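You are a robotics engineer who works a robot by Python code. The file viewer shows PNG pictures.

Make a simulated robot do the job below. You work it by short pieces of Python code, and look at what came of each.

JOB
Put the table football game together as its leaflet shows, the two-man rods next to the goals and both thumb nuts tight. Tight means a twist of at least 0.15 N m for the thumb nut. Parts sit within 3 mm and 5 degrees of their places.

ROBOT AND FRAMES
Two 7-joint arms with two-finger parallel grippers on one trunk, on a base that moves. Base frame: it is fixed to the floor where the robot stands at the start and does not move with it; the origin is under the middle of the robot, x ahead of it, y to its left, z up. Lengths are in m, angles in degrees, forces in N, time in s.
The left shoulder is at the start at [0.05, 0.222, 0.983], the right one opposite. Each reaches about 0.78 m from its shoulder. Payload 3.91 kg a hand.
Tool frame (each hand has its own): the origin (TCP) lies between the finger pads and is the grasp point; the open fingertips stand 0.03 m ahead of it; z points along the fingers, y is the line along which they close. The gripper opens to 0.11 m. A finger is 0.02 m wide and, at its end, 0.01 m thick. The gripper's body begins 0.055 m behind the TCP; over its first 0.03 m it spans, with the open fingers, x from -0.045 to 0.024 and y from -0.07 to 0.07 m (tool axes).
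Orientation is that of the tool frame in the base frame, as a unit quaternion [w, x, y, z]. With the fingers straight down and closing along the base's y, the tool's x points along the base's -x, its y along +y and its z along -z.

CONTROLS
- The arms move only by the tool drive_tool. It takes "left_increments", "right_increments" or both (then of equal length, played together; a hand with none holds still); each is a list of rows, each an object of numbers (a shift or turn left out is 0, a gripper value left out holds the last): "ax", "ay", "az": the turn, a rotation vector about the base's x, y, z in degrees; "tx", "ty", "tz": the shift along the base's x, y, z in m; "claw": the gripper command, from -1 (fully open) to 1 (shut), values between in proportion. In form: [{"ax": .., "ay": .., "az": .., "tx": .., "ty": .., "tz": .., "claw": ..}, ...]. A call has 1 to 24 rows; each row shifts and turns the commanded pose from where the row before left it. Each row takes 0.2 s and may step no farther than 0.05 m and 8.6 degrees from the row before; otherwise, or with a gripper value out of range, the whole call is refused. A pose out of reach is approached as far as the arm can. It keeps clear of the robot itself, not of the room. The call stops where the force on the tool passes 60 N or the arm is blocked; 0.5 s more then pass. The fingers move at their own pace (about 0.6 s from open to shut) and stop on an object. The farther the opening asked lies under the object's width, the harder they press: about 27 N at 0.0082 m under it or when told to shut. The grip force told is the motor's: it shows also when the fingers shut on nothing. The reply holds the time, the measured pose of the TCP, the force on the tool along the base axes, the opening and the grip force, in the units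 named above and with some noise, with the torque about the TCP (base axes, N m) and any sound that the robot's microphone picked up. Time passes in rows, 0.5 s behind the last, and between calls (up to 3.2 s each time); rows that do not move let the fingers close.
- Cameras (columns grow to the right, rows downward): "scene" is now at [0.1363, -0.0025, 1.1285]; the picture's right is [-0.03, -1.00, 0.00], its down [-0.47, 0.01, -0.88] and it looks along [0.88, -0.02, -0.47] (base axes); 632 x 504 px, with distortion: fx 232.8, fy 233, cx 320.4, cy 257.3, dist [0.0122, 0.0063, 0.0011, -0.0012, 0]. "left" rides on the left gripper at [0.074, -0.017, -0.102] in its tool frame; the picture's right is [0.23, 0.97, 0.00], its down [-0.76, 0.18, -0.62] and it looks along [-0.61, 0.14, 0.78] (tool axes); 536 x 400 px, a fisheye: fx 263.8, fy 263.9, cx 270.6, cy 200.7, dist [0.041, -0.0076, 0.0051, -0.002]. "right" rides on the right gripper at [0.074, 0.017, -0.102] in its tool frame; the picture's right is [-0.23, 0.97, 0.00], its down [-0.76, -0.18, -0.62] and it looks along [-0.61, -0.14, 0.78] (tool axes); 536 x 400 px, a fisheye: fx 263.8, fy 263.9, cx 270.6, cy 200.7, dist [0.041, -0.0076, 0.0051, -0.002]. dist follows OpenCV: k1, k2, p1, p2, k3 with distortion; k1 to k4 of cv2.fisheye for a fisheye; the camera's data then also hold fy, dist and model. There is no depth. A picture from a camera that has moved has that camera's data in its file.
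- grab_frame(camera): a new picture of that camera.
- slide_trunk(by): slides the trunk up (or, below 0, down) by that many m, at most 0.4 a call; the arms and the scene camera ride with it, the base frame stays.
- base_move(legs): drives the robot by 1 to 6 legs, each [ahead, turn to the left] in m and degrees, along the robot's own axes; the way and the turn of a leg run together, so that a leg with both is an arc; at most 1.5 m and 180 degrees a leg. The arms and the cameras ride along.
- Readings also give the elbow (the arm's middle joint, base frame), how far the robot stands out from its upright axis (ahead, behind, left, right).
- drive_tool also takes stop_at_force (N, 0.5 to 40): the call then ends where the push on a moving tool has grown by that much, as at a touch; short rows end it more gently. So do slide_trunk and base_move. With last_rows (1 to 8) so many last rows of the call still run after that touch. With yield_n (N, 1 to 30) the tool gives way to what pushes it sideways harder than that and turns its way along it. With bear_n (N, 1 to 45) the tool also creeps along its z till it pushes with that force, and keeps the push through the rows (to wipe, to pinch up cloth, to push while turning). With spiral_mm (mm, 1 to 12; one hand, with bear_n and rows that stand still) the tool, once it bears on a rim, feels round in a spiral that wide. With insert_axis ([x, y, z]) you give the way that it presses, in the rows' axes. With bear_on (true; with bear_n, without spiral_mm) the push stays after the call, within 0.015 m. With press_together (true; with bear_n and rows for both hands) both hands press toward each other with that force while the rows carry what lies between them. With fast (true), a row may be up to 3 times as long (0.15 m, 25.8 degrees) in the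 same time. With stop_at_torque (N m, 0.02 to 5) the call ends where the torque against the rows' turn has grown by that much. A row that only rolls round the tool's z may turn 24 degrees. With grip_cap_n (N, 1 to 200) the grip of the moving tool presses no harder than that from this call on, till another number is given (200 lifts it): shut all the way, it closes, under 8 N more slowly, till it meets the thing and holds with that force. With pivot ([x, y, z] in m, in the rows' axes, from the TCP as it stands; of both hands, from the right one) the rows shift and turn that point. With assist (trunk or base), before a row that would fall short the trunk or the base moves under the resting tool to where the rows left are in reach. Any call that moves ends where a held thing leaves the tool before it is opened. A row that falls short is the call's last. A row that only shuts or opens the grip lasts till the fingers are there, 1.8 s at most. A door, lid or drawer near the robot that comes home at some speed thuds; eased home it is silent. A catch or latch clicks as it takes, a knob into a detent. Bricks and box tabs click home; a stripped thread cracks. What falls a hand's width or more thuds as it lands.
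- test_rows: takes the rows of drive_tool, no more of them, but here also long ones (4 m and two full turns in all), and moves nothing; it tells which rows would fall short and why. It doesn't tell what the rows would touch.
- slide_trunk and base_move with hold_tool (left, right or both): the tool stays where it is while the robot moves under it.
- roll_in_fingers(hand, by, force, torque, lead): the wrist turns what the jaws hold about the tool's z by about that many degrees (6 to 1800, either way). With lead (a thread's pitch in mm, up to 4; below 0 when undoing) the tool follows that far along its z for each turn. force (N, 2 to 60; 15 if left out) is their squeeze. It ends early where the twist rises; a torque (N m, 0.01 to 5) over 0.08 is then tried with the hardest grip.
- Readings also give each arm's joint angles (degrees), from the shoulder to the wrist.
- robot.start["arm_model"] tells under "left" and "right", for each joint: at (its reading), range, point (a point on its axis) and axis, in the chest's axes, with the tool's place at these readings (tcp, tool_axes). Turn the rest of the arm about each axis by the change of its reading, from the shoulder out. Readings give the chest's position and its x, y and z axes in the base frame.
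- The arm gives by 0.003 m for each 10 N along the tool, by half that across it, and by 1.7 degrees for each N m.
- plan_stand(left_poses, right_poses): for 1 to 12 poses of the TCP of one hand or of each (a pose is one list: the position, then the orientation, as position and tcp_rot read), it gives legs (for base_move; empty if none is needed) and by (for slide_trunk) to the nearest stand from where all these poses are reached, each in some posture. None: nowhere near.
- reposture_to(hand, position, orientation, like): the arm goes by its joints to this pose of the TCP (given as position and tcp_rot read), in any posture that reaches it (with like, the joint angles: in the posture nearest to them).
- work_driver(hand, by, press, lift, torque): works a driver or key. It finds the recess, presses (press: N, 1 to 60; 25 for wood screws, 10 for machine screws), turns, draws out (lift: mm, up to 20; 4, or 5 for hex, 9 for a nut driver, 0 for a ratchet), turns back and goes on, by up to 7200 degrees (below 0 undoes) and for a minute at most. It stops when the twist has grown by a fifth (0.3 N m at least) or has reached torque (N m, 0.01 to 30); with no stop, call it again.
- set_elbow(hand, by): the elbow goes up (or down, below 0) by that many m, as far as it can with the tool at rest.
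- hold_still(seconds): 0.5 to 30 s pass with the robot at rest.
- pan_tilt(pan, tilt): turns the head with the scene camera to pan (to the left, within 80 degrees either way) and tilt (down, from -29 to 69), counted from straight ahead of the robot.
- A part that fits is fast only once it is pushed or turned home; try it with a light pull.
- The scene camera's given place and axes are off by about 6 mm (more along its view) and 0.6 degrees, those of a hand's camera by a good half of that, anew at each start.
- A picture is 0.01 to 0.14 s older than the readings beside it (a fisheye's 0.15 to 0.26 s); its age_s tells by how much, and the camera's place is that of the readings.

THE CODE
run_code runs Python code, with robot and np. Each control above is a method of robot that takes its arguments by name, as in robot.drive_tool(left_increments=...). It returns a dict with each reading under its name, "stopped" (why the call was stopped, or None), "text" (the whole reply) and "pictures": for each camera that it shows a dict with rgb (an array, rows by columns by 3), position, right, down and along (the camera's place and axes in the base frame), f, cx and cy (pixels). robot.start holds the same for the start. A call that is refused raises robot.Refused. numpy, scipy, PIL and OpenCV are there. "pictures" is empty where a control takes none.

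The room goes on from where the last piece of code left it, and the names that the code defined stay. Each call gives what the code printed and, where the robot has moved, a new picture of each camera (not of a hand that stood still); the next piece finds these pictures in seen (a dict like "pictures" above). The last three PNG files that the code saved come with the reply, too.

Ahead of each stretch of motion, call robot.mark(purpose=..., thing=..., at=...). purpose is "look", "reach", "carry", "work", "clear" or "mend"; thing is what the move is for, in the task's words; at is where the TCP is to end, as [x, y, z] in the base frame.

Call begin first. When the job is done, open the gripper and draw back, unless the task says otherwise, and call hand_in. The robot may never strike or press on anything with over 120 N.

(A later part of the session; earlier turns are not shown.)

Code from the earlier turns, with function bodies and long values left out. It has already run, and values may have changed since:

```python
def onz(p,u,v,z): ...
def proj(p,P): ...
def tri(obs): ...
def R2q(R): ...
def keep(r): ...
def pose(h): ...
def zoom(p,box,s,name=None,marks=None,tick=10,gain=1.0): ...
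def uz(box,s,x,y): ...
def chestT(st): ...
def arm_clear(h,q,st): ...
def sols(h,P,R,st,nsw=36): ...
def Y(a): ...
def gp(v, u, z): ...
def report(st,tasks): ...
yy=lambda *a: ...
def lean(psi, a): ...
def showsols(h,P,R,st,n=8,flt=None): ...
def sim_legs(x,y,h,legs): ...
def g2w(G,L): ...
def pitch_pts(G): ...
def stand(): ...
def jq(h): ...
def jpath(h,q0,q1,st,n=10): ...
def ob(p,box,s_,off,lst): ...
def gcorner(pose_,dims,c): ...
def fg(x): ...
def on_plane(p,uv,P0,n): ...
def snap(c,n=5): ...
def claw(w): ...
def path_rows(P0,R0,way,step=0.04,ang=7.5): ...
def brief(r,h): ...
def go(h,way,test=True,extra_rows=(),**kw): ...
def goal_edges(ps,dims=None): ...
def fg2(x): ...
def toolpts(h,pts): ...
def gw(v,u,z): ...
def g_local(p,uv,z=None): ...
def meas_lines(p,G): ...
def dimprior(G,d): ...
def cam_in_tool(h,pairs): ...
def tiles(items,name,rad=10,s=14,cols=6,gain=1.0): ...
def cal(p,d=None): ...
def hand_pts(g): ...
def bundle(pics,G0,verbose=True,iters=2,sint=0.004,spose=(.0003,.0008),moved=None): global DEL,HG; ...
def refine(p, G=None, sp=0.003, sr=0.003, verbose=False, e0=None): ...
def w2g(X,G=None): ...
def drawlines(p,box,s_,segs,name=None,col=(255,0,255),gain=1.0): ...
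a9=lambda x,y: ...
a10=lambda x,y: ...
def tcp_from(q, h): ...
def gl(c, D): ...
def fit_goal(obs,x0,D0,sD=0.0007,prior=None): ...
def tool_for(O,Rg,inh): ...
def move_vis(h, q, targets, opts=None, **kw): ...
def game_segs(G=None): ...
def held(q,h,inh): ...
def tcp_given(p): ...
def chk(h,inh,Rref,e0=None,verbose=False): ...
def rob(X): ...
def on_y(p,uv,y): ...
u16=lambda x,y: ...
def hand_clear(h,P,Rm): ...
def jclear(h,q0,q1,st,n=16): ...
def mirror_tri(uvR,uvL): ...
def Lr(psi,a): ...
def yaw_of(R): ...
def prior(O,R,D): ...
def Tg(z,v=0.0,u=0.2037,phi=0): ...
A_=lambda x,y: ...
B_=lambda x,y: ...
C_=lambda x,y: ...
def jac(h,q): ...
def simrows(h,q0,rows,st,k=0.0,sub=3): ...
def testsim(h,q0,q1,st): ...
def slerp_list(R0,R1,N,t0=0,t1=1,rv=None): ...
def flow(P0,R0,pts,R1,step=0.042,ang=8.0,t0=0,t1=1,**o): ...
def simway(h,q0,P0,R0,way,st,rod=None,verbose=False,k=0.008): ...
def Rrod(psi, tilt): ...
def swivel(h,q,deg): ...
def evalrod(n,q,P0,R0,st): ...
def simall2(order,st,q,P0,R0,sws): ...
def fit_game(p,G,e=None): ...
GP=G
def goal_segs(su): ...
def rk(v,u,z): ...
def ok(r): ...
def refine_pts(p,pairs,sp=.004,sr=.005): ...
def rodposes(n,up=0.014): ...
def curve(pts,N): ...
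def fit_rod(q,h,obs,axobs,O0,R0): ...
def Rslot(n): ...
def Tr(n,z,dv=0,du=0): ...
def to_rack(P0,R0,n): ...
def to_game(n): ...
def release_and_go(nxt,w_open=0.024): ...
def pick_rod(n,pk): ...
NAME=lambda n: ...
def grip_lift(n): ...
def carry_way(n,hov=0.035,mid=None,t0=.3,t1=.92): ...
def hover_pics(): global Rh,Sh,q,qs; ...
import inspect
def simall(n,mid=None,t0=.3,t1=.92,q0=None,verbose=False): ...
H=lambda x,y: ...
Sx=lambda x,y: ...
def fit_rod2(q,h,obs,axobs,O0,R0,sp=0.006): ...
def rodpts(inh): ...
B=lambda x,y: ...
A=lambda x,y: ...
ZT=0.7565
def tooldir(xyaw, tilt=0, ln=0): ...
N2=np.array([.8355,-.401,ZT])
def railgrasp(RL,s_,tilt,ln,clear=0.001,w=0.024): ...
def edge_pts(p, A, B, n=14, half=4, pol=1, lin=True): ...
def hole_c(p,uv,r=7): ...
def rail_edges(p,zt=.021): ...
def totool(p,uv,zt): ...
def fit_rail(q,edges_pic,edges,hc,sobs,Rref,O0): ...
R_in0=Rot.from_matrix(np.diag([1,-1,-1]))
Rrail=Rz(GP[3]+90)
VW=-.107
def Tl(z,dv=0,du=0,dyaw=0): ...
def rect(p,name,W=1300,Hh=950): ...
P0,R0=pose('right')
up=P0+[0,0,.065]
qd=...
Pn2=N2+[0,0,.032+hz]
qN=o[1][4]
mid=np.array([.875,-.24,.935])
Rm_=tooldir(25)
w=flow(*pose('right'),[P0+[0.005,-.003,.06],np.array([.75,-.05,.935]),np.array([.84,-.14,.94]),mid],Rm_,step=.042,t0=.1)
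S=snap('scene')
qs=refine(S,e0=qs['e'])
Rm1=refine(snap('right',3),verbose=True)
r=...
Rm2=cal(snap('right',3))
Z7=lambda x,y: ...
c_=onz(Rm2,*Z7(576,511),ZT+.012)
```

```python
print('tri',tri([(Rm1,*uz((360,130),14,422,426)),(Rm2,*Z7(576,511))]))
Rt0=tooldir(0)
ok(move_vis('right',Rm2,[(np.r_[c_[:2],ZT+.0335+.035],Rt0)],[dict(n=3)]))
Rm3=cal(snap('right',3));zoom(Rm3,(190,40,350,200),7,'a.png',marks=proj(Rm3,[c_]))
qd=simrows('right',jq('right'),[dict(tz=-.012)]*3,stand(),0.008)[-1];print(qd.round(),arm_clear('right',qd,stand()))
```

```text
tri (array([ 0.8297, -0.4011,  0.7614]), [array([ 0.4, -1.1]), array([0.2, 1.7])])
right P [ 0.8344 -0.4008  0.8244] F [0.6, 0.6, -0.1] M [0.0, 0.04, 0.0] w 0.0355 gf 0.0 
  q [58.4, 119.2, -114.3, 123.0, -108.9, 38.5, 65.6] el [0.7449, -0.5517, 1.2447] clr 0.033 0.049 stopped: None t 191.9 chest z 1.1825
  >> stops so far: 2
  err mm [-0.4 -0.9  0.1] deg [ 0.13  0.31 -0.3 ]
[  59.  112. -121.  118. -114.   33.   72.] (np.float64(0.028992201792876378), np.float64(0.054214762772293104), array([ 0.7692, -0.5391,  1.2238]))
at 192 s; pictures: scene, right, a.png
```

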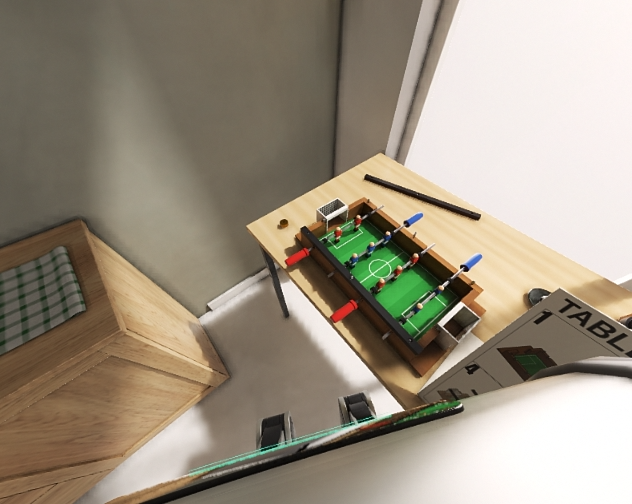

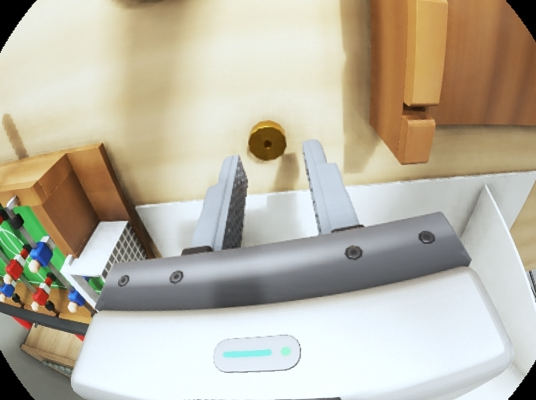

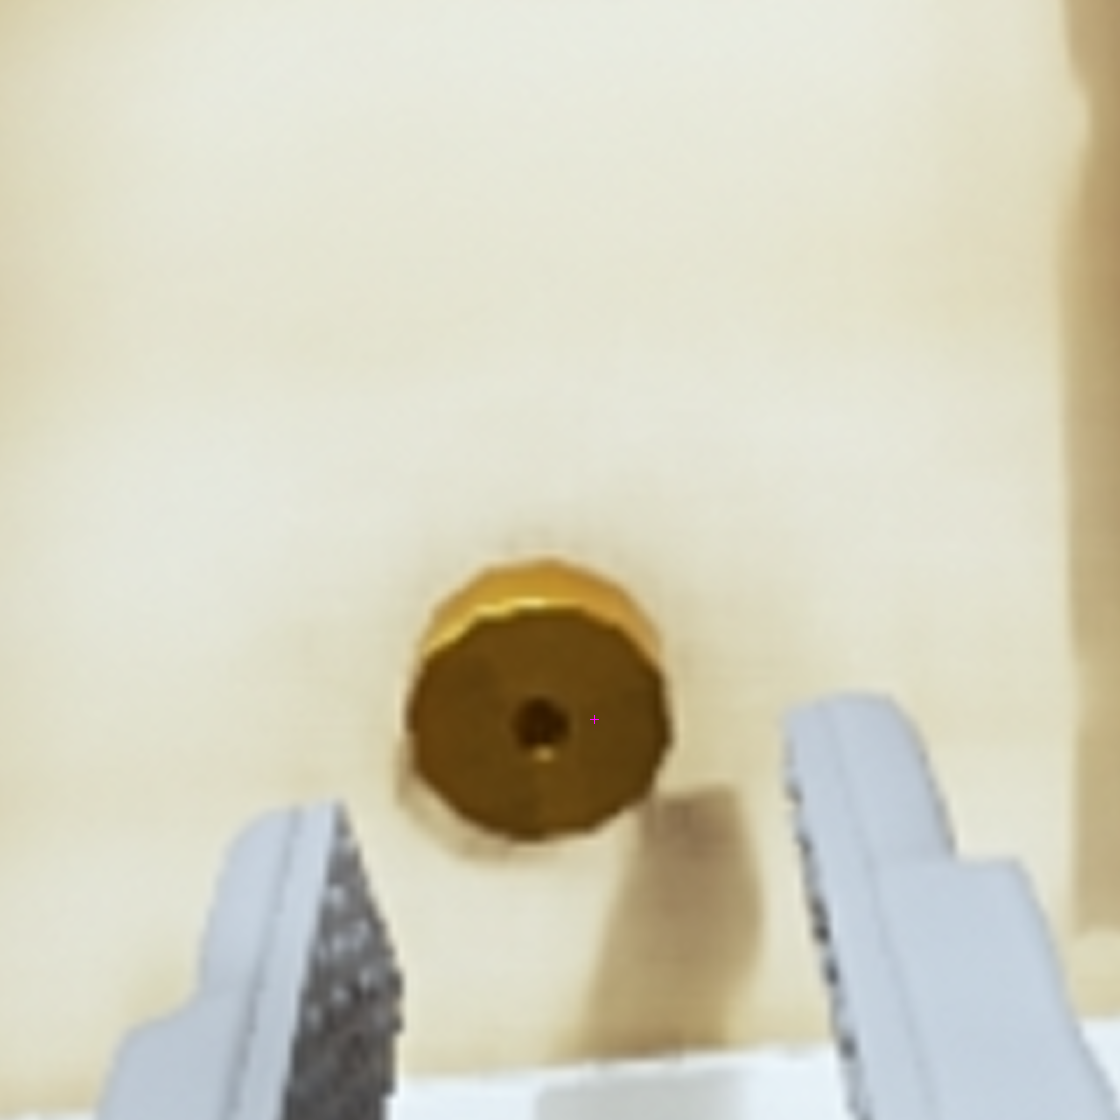

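```python
Q2=refine(Rm2,verbose=True);Q3=refine(Rm3,verbose=True)
for p,uv in((Rm1,uz((360,130),14,422,426)),(Q2,Z7(576,511)),(Q3,Z7(541,725)),(Rm3,Z7(541,725))): print(onz(p,*uv,ZT+.012))
print(tri([(Rm1,*uz((360,130),14,422,426)),(Q2,*Z7(576,511)),(Q3,*Z7(541,725))]))
for p,a,b in((Q2,(475,511),(678,515)),(Q3,(406,718),(672,730)),(Rm3,(406,718),(672,730))): print('dia',np.linalg.norm(onz(p,*Z7(*a),ZT+.012)-onz(p,*Z7(*b),ZT+.012)))
print(tcp_from(Q3,'right')[0],tcp_from(Rm3,'right')[0],pose('right')[0]);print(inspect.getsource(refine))
drawlines(Q3,(0,130,180,330),6,game_segs(),'a.png')
```

```text
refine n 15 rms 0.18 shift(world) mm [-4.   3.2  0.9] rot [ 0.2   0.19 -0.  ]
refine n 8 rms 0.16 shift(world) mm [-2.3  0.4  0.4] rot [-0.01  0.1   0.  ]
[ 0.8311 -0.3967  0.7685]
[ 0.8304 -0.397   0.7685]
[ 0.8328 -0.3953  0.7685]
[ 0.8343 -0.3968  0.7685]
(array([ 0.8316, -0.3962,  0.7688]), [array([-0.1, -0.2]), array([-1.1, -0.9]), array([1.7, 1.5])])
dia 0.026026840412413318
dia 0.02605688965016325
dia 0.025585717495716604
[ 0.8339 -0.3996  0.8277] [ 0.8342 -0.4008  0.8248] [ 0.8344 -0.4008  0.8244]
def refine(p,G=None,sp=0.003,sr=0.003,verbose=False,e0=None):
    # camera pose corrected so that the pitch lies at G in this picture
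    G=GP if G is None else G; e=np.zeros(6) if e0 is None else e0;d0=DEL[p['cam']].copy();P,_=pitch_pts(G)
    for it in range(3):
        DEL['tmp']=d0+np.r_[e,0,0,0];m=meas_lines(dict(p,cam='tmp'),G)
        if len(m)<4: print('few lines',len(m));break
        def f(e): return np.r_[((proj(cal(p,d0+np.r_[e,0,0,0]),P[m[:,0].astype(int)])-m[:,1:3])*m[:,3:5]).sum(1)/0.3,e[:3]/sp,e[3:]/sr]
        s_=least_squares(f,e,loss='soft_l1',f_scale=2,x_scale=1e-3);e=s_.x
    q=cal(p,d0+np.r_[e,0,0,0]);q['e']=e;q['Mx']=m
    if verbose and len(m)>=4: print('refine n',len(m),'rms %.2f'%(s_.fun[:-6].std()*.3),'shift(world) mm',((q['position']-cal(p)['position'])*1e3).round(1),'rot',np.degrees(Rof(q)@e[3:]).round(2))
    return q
at 192 s; pictures: a.png
```

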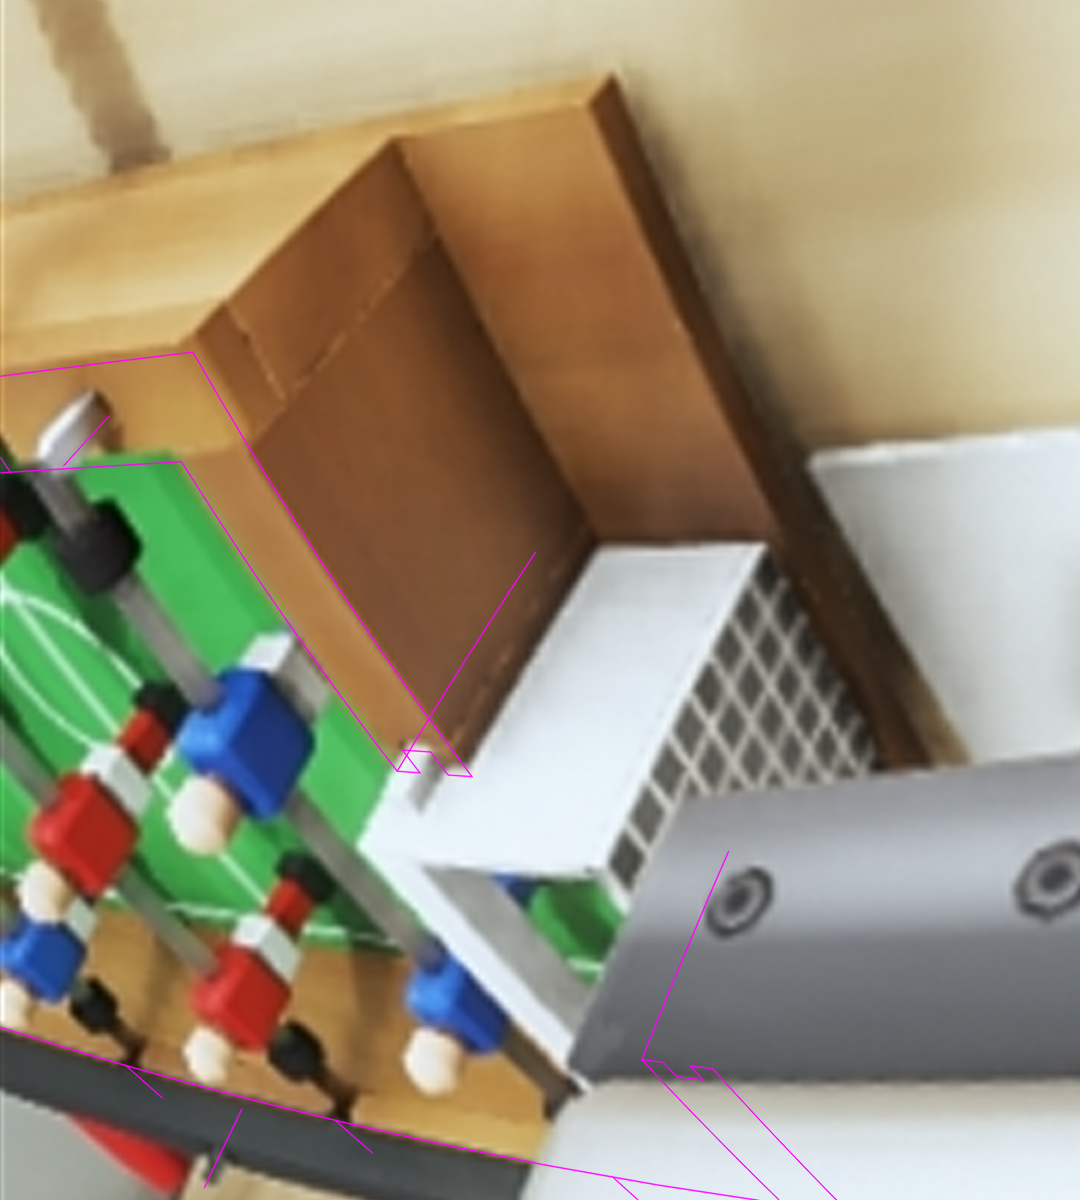

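```python
c3=onz(Q3,*Z7(541,725),ZT+.012)
r=move_vis('right',Q3,[(np.r_[c3[:2],ZT+.0335+.016],Rt0),(np.r_[c3[:2],ZT+.0335],Rt0)],[dict(n=2),dict(n=3)],stop_at_force=4)
Rm4=cal(snap('right',3));Pt,Rt=tcp_from(Rm4,'right')
circ=lambda Pt,Rt,z,r=.013,c=(0,0):[Pt+Rt.apply([c[0]+r*np.cos(a),c[1]+r*np.sin(a),z]) for a in np.radians(np.arange(0,360,30))]+[Pt+Rt.apply([c[0],c[1],z])]
zoom(Rm4,(215,110,335,220),10,'a.png',marks=proj(Rm4,circ(Pt,Rt,.0215)))
```

```text
right P [ 0.8333 -0.3954  0.7897] F [0.3, 0.5, -0.2] M [0.01, 0.0, -0.02] w 0.0355 gf 0.2 
  q [59.7, 112.2, -120.6, 119.0, -116.2, 34.1, 73.8] el [0.7729, -0.5378, 1.222] clr 0.027 0.052 stopped: stopped in row 5 (right hand): the force on the tool changed by as much as was asked; the commanded pose now lies on the row's line, as far along as the tool got t 194.1 chest z 1.1824
  >> stops so far: 2
  >> stopped in row 5 (right hand): the force on the tool changed by as much as was asked; the commanded pose now lies on the row's line, as far along as the tool got
  err mm [0.  1.2 3. ] deg [-0.15 -0.44  0.  ]
at 194 s; pictures: scene, right, a.png
```

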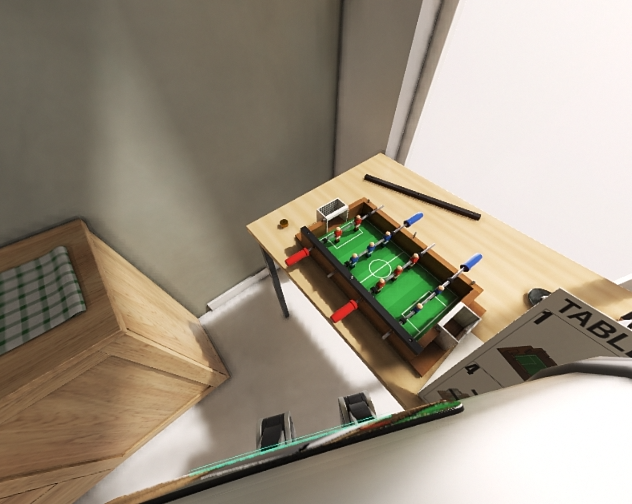

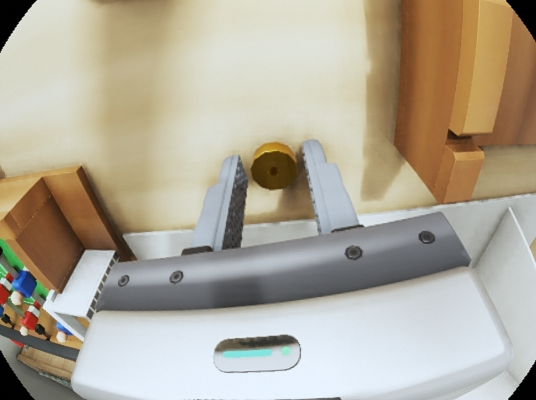

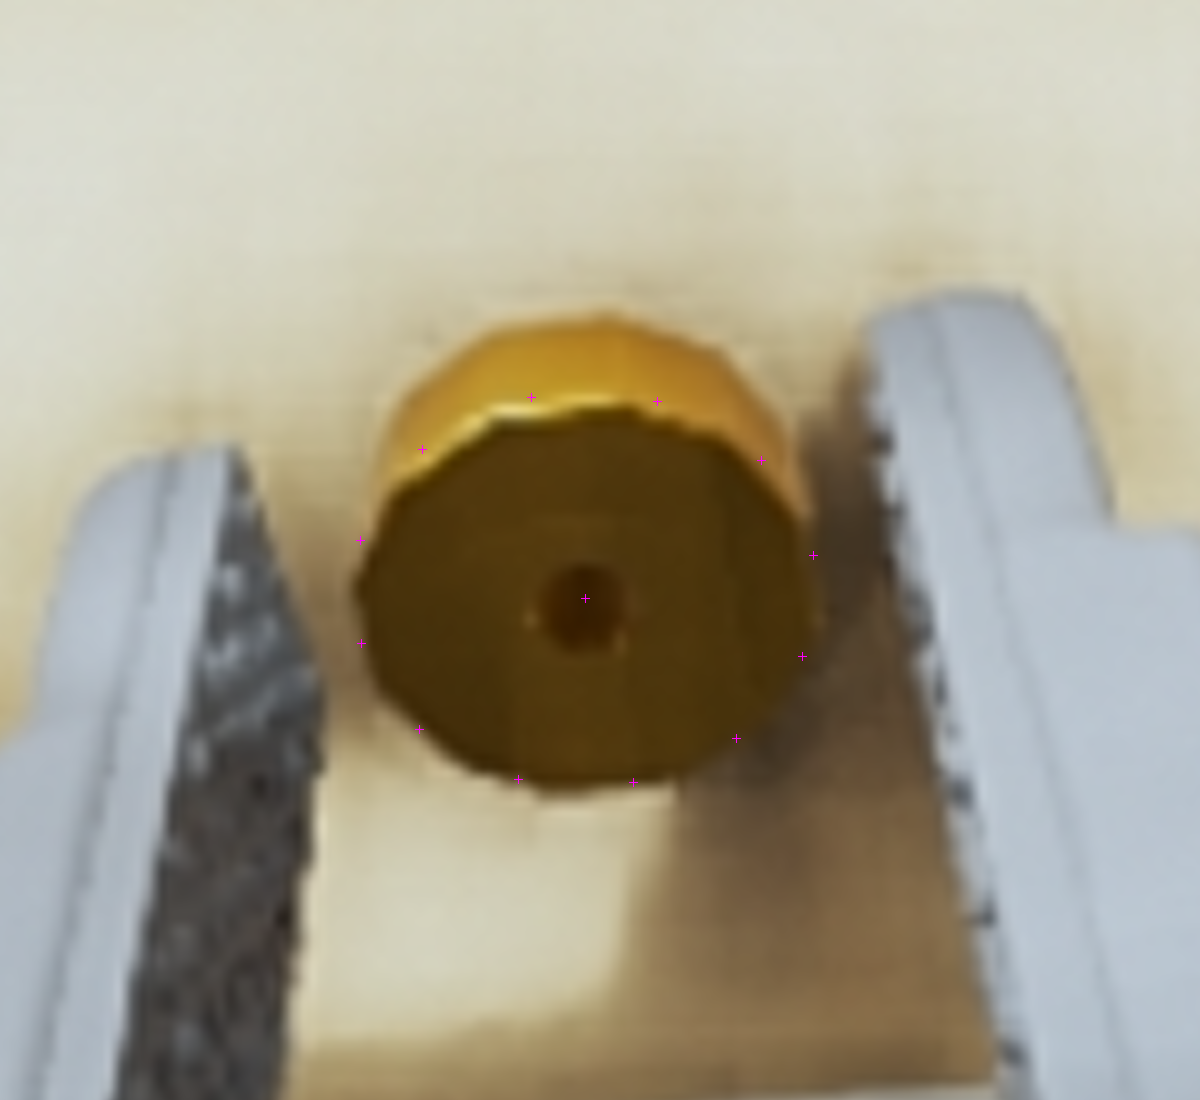

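```python
Z10=lambda x,y:uz((215,110),10,x,y)
for z in(.0175,.0185,.0215): print(z,totool(Rm4,Z10(583,608),z)*1e3,np.linalg.norm(totool(Rm4,Z10(354,585),z)-totool(Rm4,Z10(823,622),z))*1e3)
o_=totool(Rm4,Z10(583,608),.0182);d=pose('right')[1].apply([o_[0],o_[1],0])
Pst=g2w(GP,[VW,0,.072+.0335])[0]
r=ok(robot.drive_tool(right_increments=[dict(tx=d[0],ty=d[1],tz=.003),{}]));brief(r,'right')
Rm5=cal(snap('right',3));Pt,Rt=tcp_from(Rm5,'right');zoom(Rm5,(215,110,335,220),10,'a.png',marks=proj(Rm5,circ(Pt,Rt,.0212)))
```

```text
0.0175 [ 1.8299  0.283  17.5   ] 25.640991748482282
0.0185 [ 1.2232  0.1567 18.5   ] 25.850974704579023
0.0215 [-0.5969 -0.2221 21.5   ] 26.480923572869244
right P [ 0.8344 -0.3969  0.793 ] F [0.4, 1.0, 0.1] M [0.05, 0.02, 0.0] w 0.0355 gf 0.0 
  q [59.5, 112.6, -119.9, 119.1, -115.4, 34.6, 73.0] el [0.7687, -0.5383, 1.2267] clr 0.029 0.052 stopped: None t 194.8 chest z 1.1825
  >> stops so far: 2
at 195 s; pictures: scene, a.png
```

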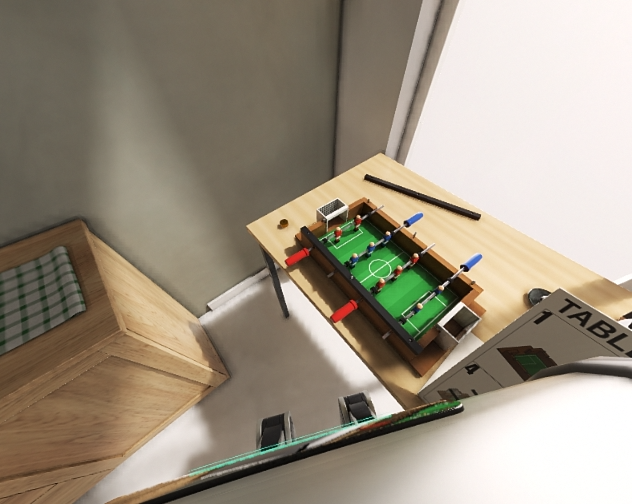

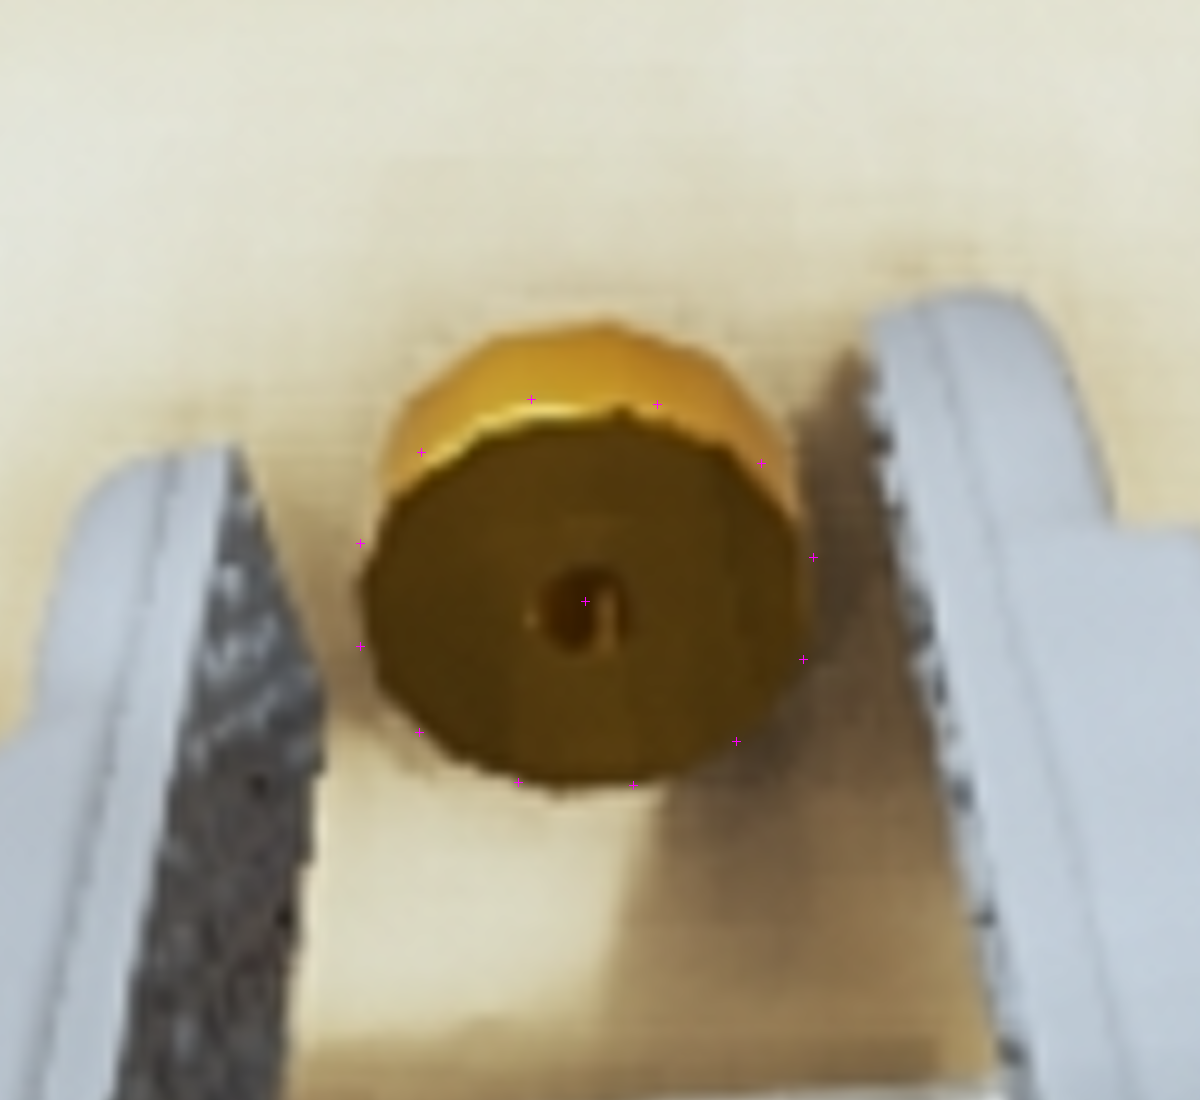

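```python
robot.mark(purpose='carry',thing='thumb nut',at=Pst.tolist())
r=ok(robot.drive_tool(right_increments=[dict(claw=1.0),{},dict(tz=0.012),dict(tz=0.025,tx=.002),dict(tz=0.033,tx=.005)]));brief(r,'right')
Rm6=cal(snap('right',4));Pt,Rt=tcp_from(Rm6,'right');zoom(Rm6,(215,110,335,220),10,'a.png',marks=proj(Rm6,circ(Pt,Rt,.0212)))
P0,R0=pose('right');Rn=tooldir(GP[3]+90);hov=g2w(GP,[VW,0,.072+.0335+.016])[0]
w=flow(P0,R0,[P0+[.02,.03,.05],np.array([.875,-.24,.935]),np.array([.82,-.11,.935]),np.array([.73,-.02,.925]),hov],Rn,step=.042,t0=.2,t1=.95)
simway('right',jq('right'),P0,R0,w,stand(),verbose=True)
```

```text
right P [ 0.8431 -0.396   0.8647] F [0.2, -0.1, -0.2] M [0.0, 0.01, -0.01] w 0.0243 gf 26.6 
  q [56.1, 124.5, -105.2, 126.5, -102.1, 44.1, 60.7] el [0.7257, -0.5581, 1.261] clr 0.050 0.055 stopped: None t 196.5 chest z 1.1825
  >> stops so far: 2
rows 14 arm 0.029@13 hand 0.064 rod 9.000 jm 15(j4) dq 8 err 0.003 end [  62.   42.  -80.  119. -112.   92.   50.]
    [ 56. 126. -97. 128. -96.  51.  58.] [0.074 0.064]
    [ 57. 124. -90. 128. -93.  57.  61.] [0.091 0.069]
    [ 57. 119. -84. 129. -93.  62.  66.] [0.097 0.069]
    [ 57. 112. -80. 128. -93.  67.  65.] [0.1   0.067]
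    [ 57. 105. -76. 127. -94.  71.  63.] [0.101 0.068]
    [ 58.  97. -73. 125. -96.  76.  61.] [0.1   0.074]
    [ 58.  90. -71. 125. -98.  80.  60.] [0.096 0.08 ]
    [ 60.  82. -70. 125. -99.  84.  59.] [0.088 0.09 ]
    [  61.   75.  -70.  124. -101.   87.   57.] [0.078 0.108]
    [  62.   67.  -71.  123. -102.   90.   55.] [0.069 0.13 ]
    [  64.   60.  -72.  122. -104.   92.   53.] [0.061 0.154]
    [  65.   53.  -74.  121. -105.   94.   51.] [0.052 0.175]
    [  64.   46.  -77.  120. -108.   94.   49.] [0.042 0.19 ]
    [  62.   42.  -80.  119. -112.   92.   50.] [0.029 0.198]
at 197 s; pictures: scene, right, a.png
```

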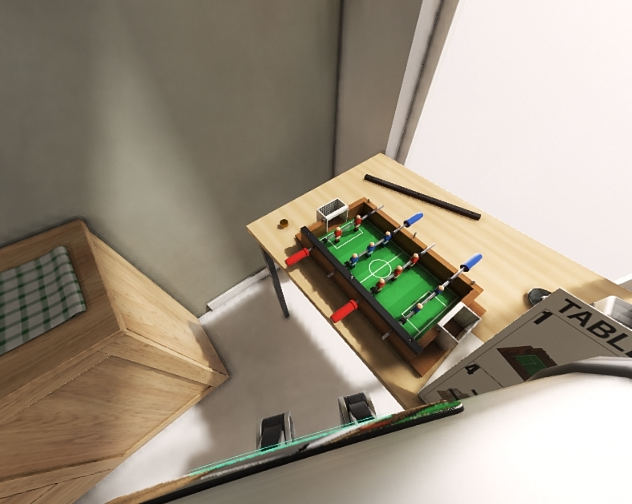

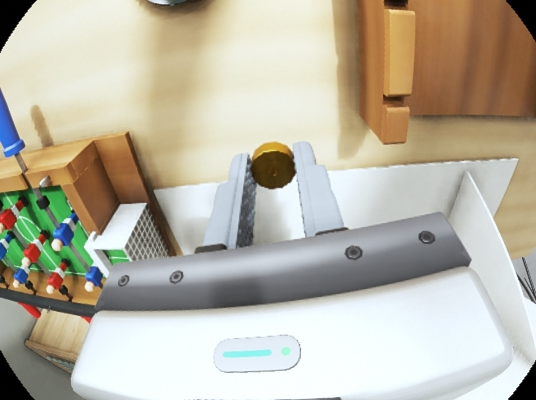

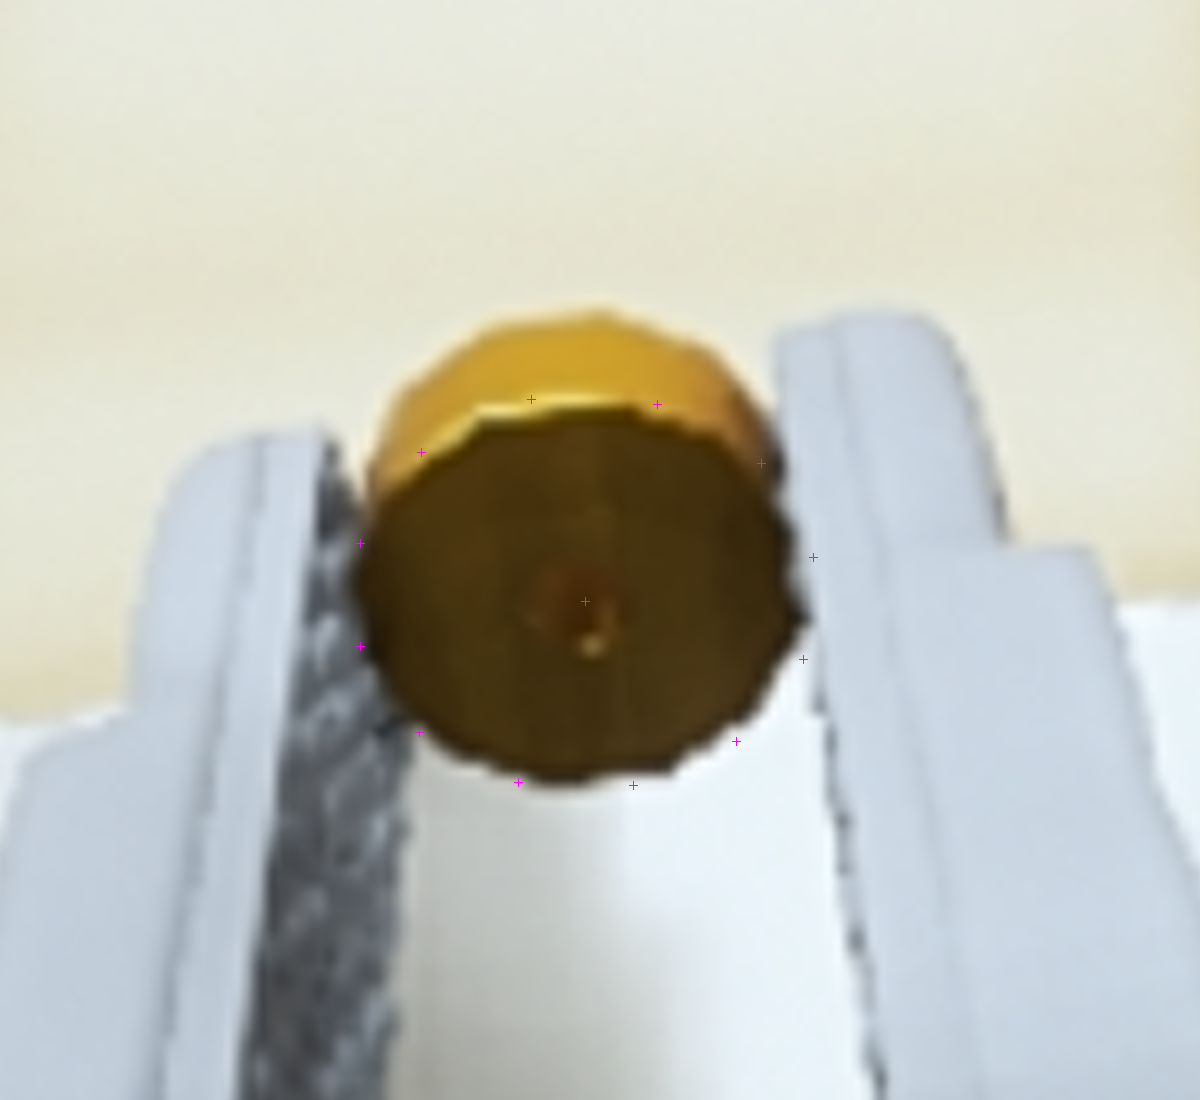

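```python
st=stand();o=[x for x in sols('right',mid,Rm_,st,144) if x[4][1]>60 and 80<x[4][0]<88 and -140<x[4][4]<0];qM=o[0][4];print([x[4].round() for x in o])
jpath('right',jq('right'),qM,st,8)
w=flow(mid,Rm_,[np.array([.83,-.12,.935]),np.array([.73,-.02,.925]),hov],Rn,step=.042,t0=0,t1=.95)
q3=simway('right',qM,mid,Rm_,w,st,verbose=True);simway('right',q3,hov,Rn,[(hov-[0,0,.03],Rn,{})],st)
```

```text
[array([ 84., 103., -97., 126., -97.,  78.,  54.])]
   [ 0.84 -0.4   0.86] z [ 0. -0. -1.] el [ 0.73 -0.56  1.26] clr 0.05 0.06
   [ 0.85 -0.38  0.86] z [-0.01  0.   -1.  ] el [ 0.73 -0.56  1.25] clr 0.05 0.06
   [ 0.85 -0.35  0.87] z [-0.02  0.01 -1.  ] el [ 0.74 -0.55  1.24] clr 0.06 0.06
   [ 0.86 -0.33  0.87] z [-0.03  0.01 -1.  ] el [ 0.75 -0.55  1.22] clr 0.07 0.07
   [ 0.86 -0.31  0.88] z [-0.03  0.02 -1.  ] el [ 0.76 -0.55  1.21] clr 0.07 0.07
   [ 0.86 -0.29  0.89] z [-0.03  0.01 -1.  ] el [ 0.77 -0.54  1.2 ] clr 0.08 0.07
   [ 0.87 -0.27  0.91] z [-0.02  0.01 -1.  ] el [ 0.78 -0.53  1.2 ] clr 0.08 0.06
   [ 0.87 -0.26  0.92] z [-0.01  0.01 -1.  ] el [ 0.79 -0.52  1.19] clr 0.09 0.07
   [ 0.87 -0.24  0.94] z [ 0. -0. -1.] el [ 0.8  -0.51  1.19] clr 0.10 0.07
rows 8 arm 0.073@7 hand 0.076 rod 9.000 jm 19(j4) dq 8 err 0.000 end [  79.   42.  -99.  118. -105.   80.   54.]
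    [ 84.  95. -97. 125. -97.  79.  54.] [0.099 0.076]
    [ 84.  87. -96. 125. -97.  80.  55.] [0.098 0.087]
    [ 84.  79. -96. 124. -97.  81.  54.] [0.097 0.104]
    [ 84.  71. -95. 123. -98.  82.  54.] [0.095 0.126]
    [ 84.  63. -95. 121. -98.  82.  54.] [0.092 0.15 ]
    [ 83.  55. -96. 120. -99.  82.  53.] [0.089 0.173]
    [  82.   48.  -96.  119. -101.   82.   53.] [0.083 0.191]
    [  79.   42.  -99.  118. -105.   80.   54.] [0.073 0.2  ]
rows 1 arm 0.063@0 hand 0.199 rod 9.000 jm 28(j4) dq 4 err 0.000 end [  76.   41. -101.  116. -109.   77.   54.]
at 197 s; pictures: none, as the robot has not moved
```

```python
r=ok(keep(robot.reposture_to(hand='right',position=mid.tolist(),orientation=list(map(float,R2q(Rm_))),like=list(map(float,qM)))));brief(r,'right')
w=flow(*pose('right'),[np.array([.83,-.12,.935]),np.array([.73,-.02,.925]),hov+[0,-.003,0]],Rn,step=.04,t0=0,t1=.95)
ok(go('right',w))
Rh=snap('right',4);Sh=snap('scene',4);q=refine(Rh,verbose=True);qs=refine(Sh,e0=qs['e'],verbose=True)
drawlines(q,(130,0,430,260),4,game_segs(),'a.png',gain=1.4);Pt,Rt=tcp_from(q,'right');zoom(q,(215,110,335,220),10,'b.png',marks=proj(q,circ(Pt,Rt,.0212)),gain=2)
```

```text
right P [ 0.8741 -0.2408  0.9335] F [0.0, -0.3, -0.2] M [0.0, 0.03, 0.03] w 0.0243 gf 26.7 
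  q [78.6, 103.2, -93.4, 125.7, -96.4, 76.7, 54.1] el [0.8025, -0.5127, 1.1958] clr 0.102 0.068 stopped: None t 198.0 chest z 1.1853
  >> stops so far: 2
right P [ 0.6857 -0.0065  0.8929] F [0.7, -1.3, -1.1] M [0.0, 0.0, -0.01] w 0.0243 gf 27.0 
  q [76.3, 43.0, -95.2, 118.8, -105.7, 82.3, 53.2] el [0.8703, -0.2265, 1.1266] clr 0.067 0.195 stopped: None t 200.4 chest z 1.1832
  >> stops so far: 2
  err mm [ 1.4 -0.7  1.7] deg [-0.15  0.18 -0.13]
refine n 45 rms 0.16 shift(world) mm [-0.9  4.5 -1.7] rot [-0.61  0.18 -0.02]
refine n 30 rms 0.04 shift(world) mm [ 1.   3.7 -1.1] rot [ 0.11 -0.02  0.03]
at 200 s; pictures: scene, right, a.png, b.png
```

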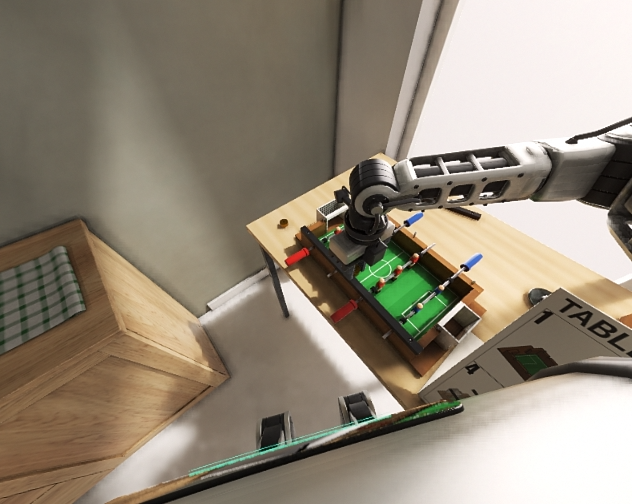

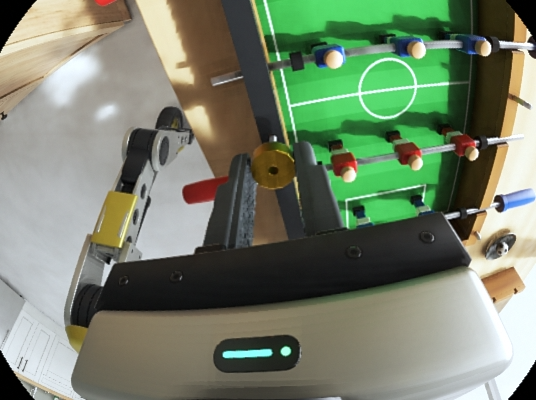

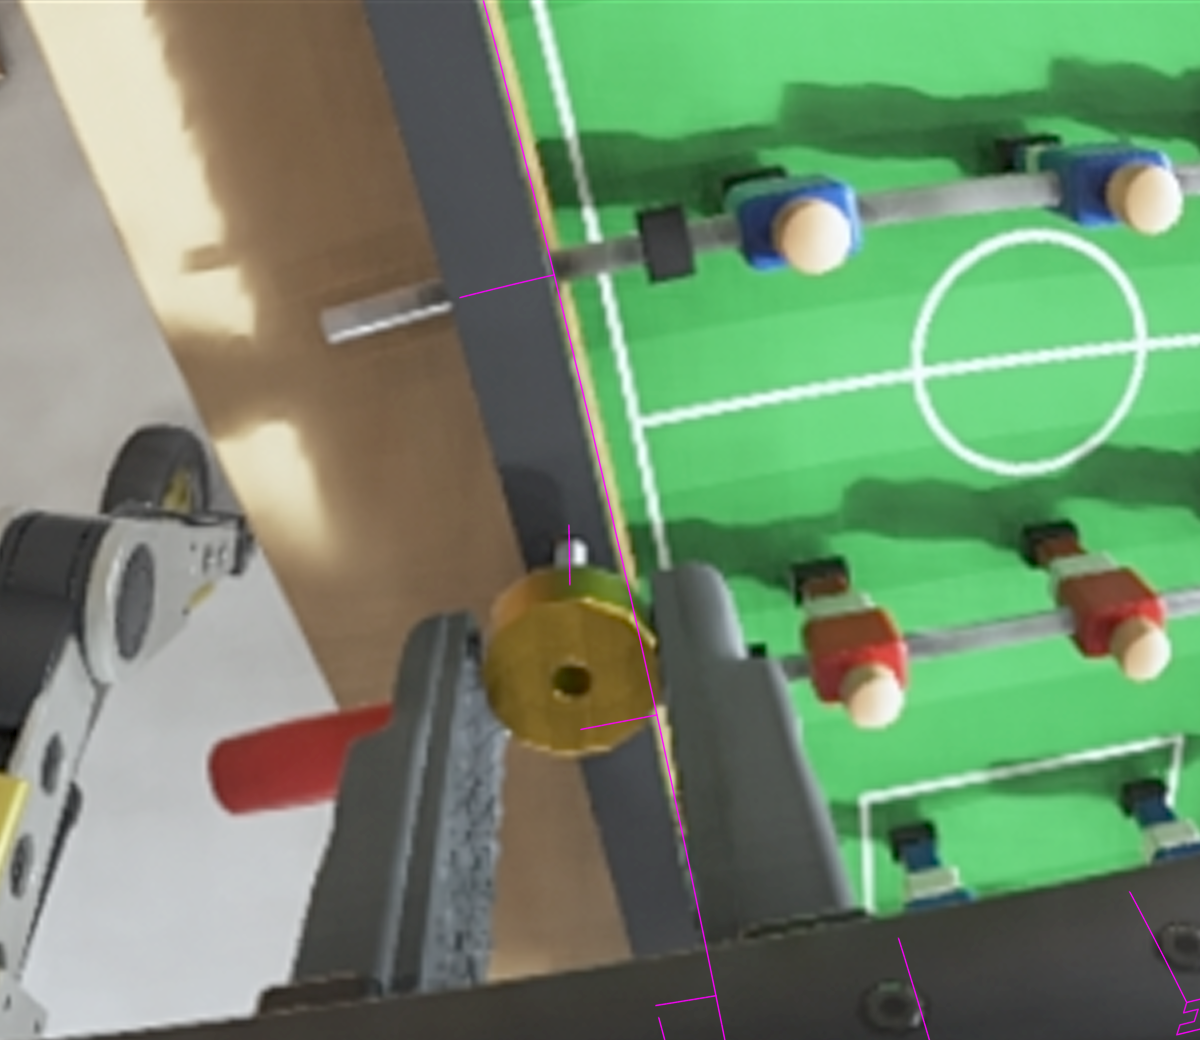

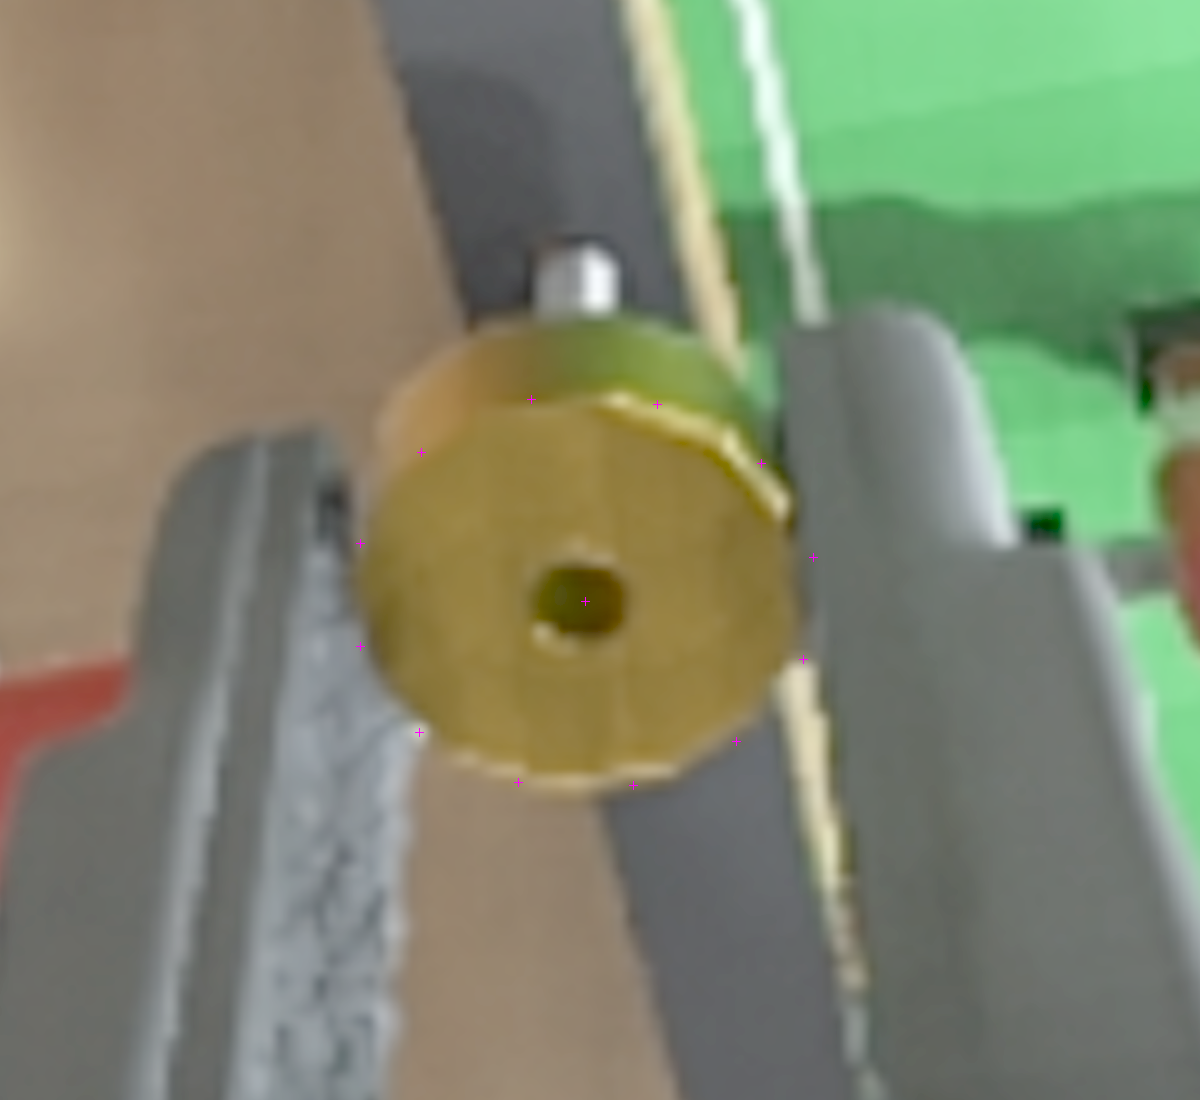

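```python
o_=totool(q,Z10(579,602),.0212);print('nut top in tool',o_*1e3)
print('stud foot in game',w2g(onz(q,*Z10(577,280),GP[2]+.060))*1e3)
INH=(o_+[0,0,.012],R_in0)   # nut's bottom centre
print('nut bottom in game',w2g(held(q,'right',INH)[0])*1e3)
Tn=lambda z,dv=0,du=0: tool_for(g2w(GP,[VW+dv,du,z])[0],Rrail,INH)
ok(move_vis('right',q,[Tn(.075)],[dict(n=3)]))
q=chk('right',INH,Rrail,q['e'],verbose=True)
stud=lambda v,z:[g2w(GP,[v+.0025*np.cos(a),.0025*np.sin(a),z])[0] for a in np.radians(np.arange(0,360,45))]
zoom(q,(215,110,335,220),10,'b.png',marks=proj(q,stud(VW,.06)),gain=2)
Sh=snap('scene',4);qs=refine(Sh,e0=qs['e']);zoom(qs,(330,250,380,295),20,'a.png',gain=2)
```

```text
nut top in tool [ 0.0205 -0.3159 21.2   ]
stud foot in game [-106.6524    0.0474   60.    ]
nut bottom in game [-106.9827   -0.4484   88.7929]
right P [ 0.6834 -0.0052  0.8785] F [-0.2, -0.1, -0.5] M [-0.01, 0.06, 0.02] w 0.0243 gf 27.5 
  q [74.8, 42.9, -96.2, 118.4, -108.6, 80.6, 53.3] el [0.8685, -0.2275, 1.1175] clr 0.062 0.194 stopped: None t 201.3 chest z 1.1831
  >> stops so far: 2
  err mm [-2.2  1.3 -0.6] deg [ 0.14 -0.1  -0.11]
refine n 43 rms 0.16 shift(world) mm [-0.3  4.   1.4] rot [-0.63  0.21 -0.04]
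held in game mm [-107.3   -0.4   78.4] [0.12 0.07 0.03] n 43
at 201 s; pictures: scene, right, b.png, a.png
```

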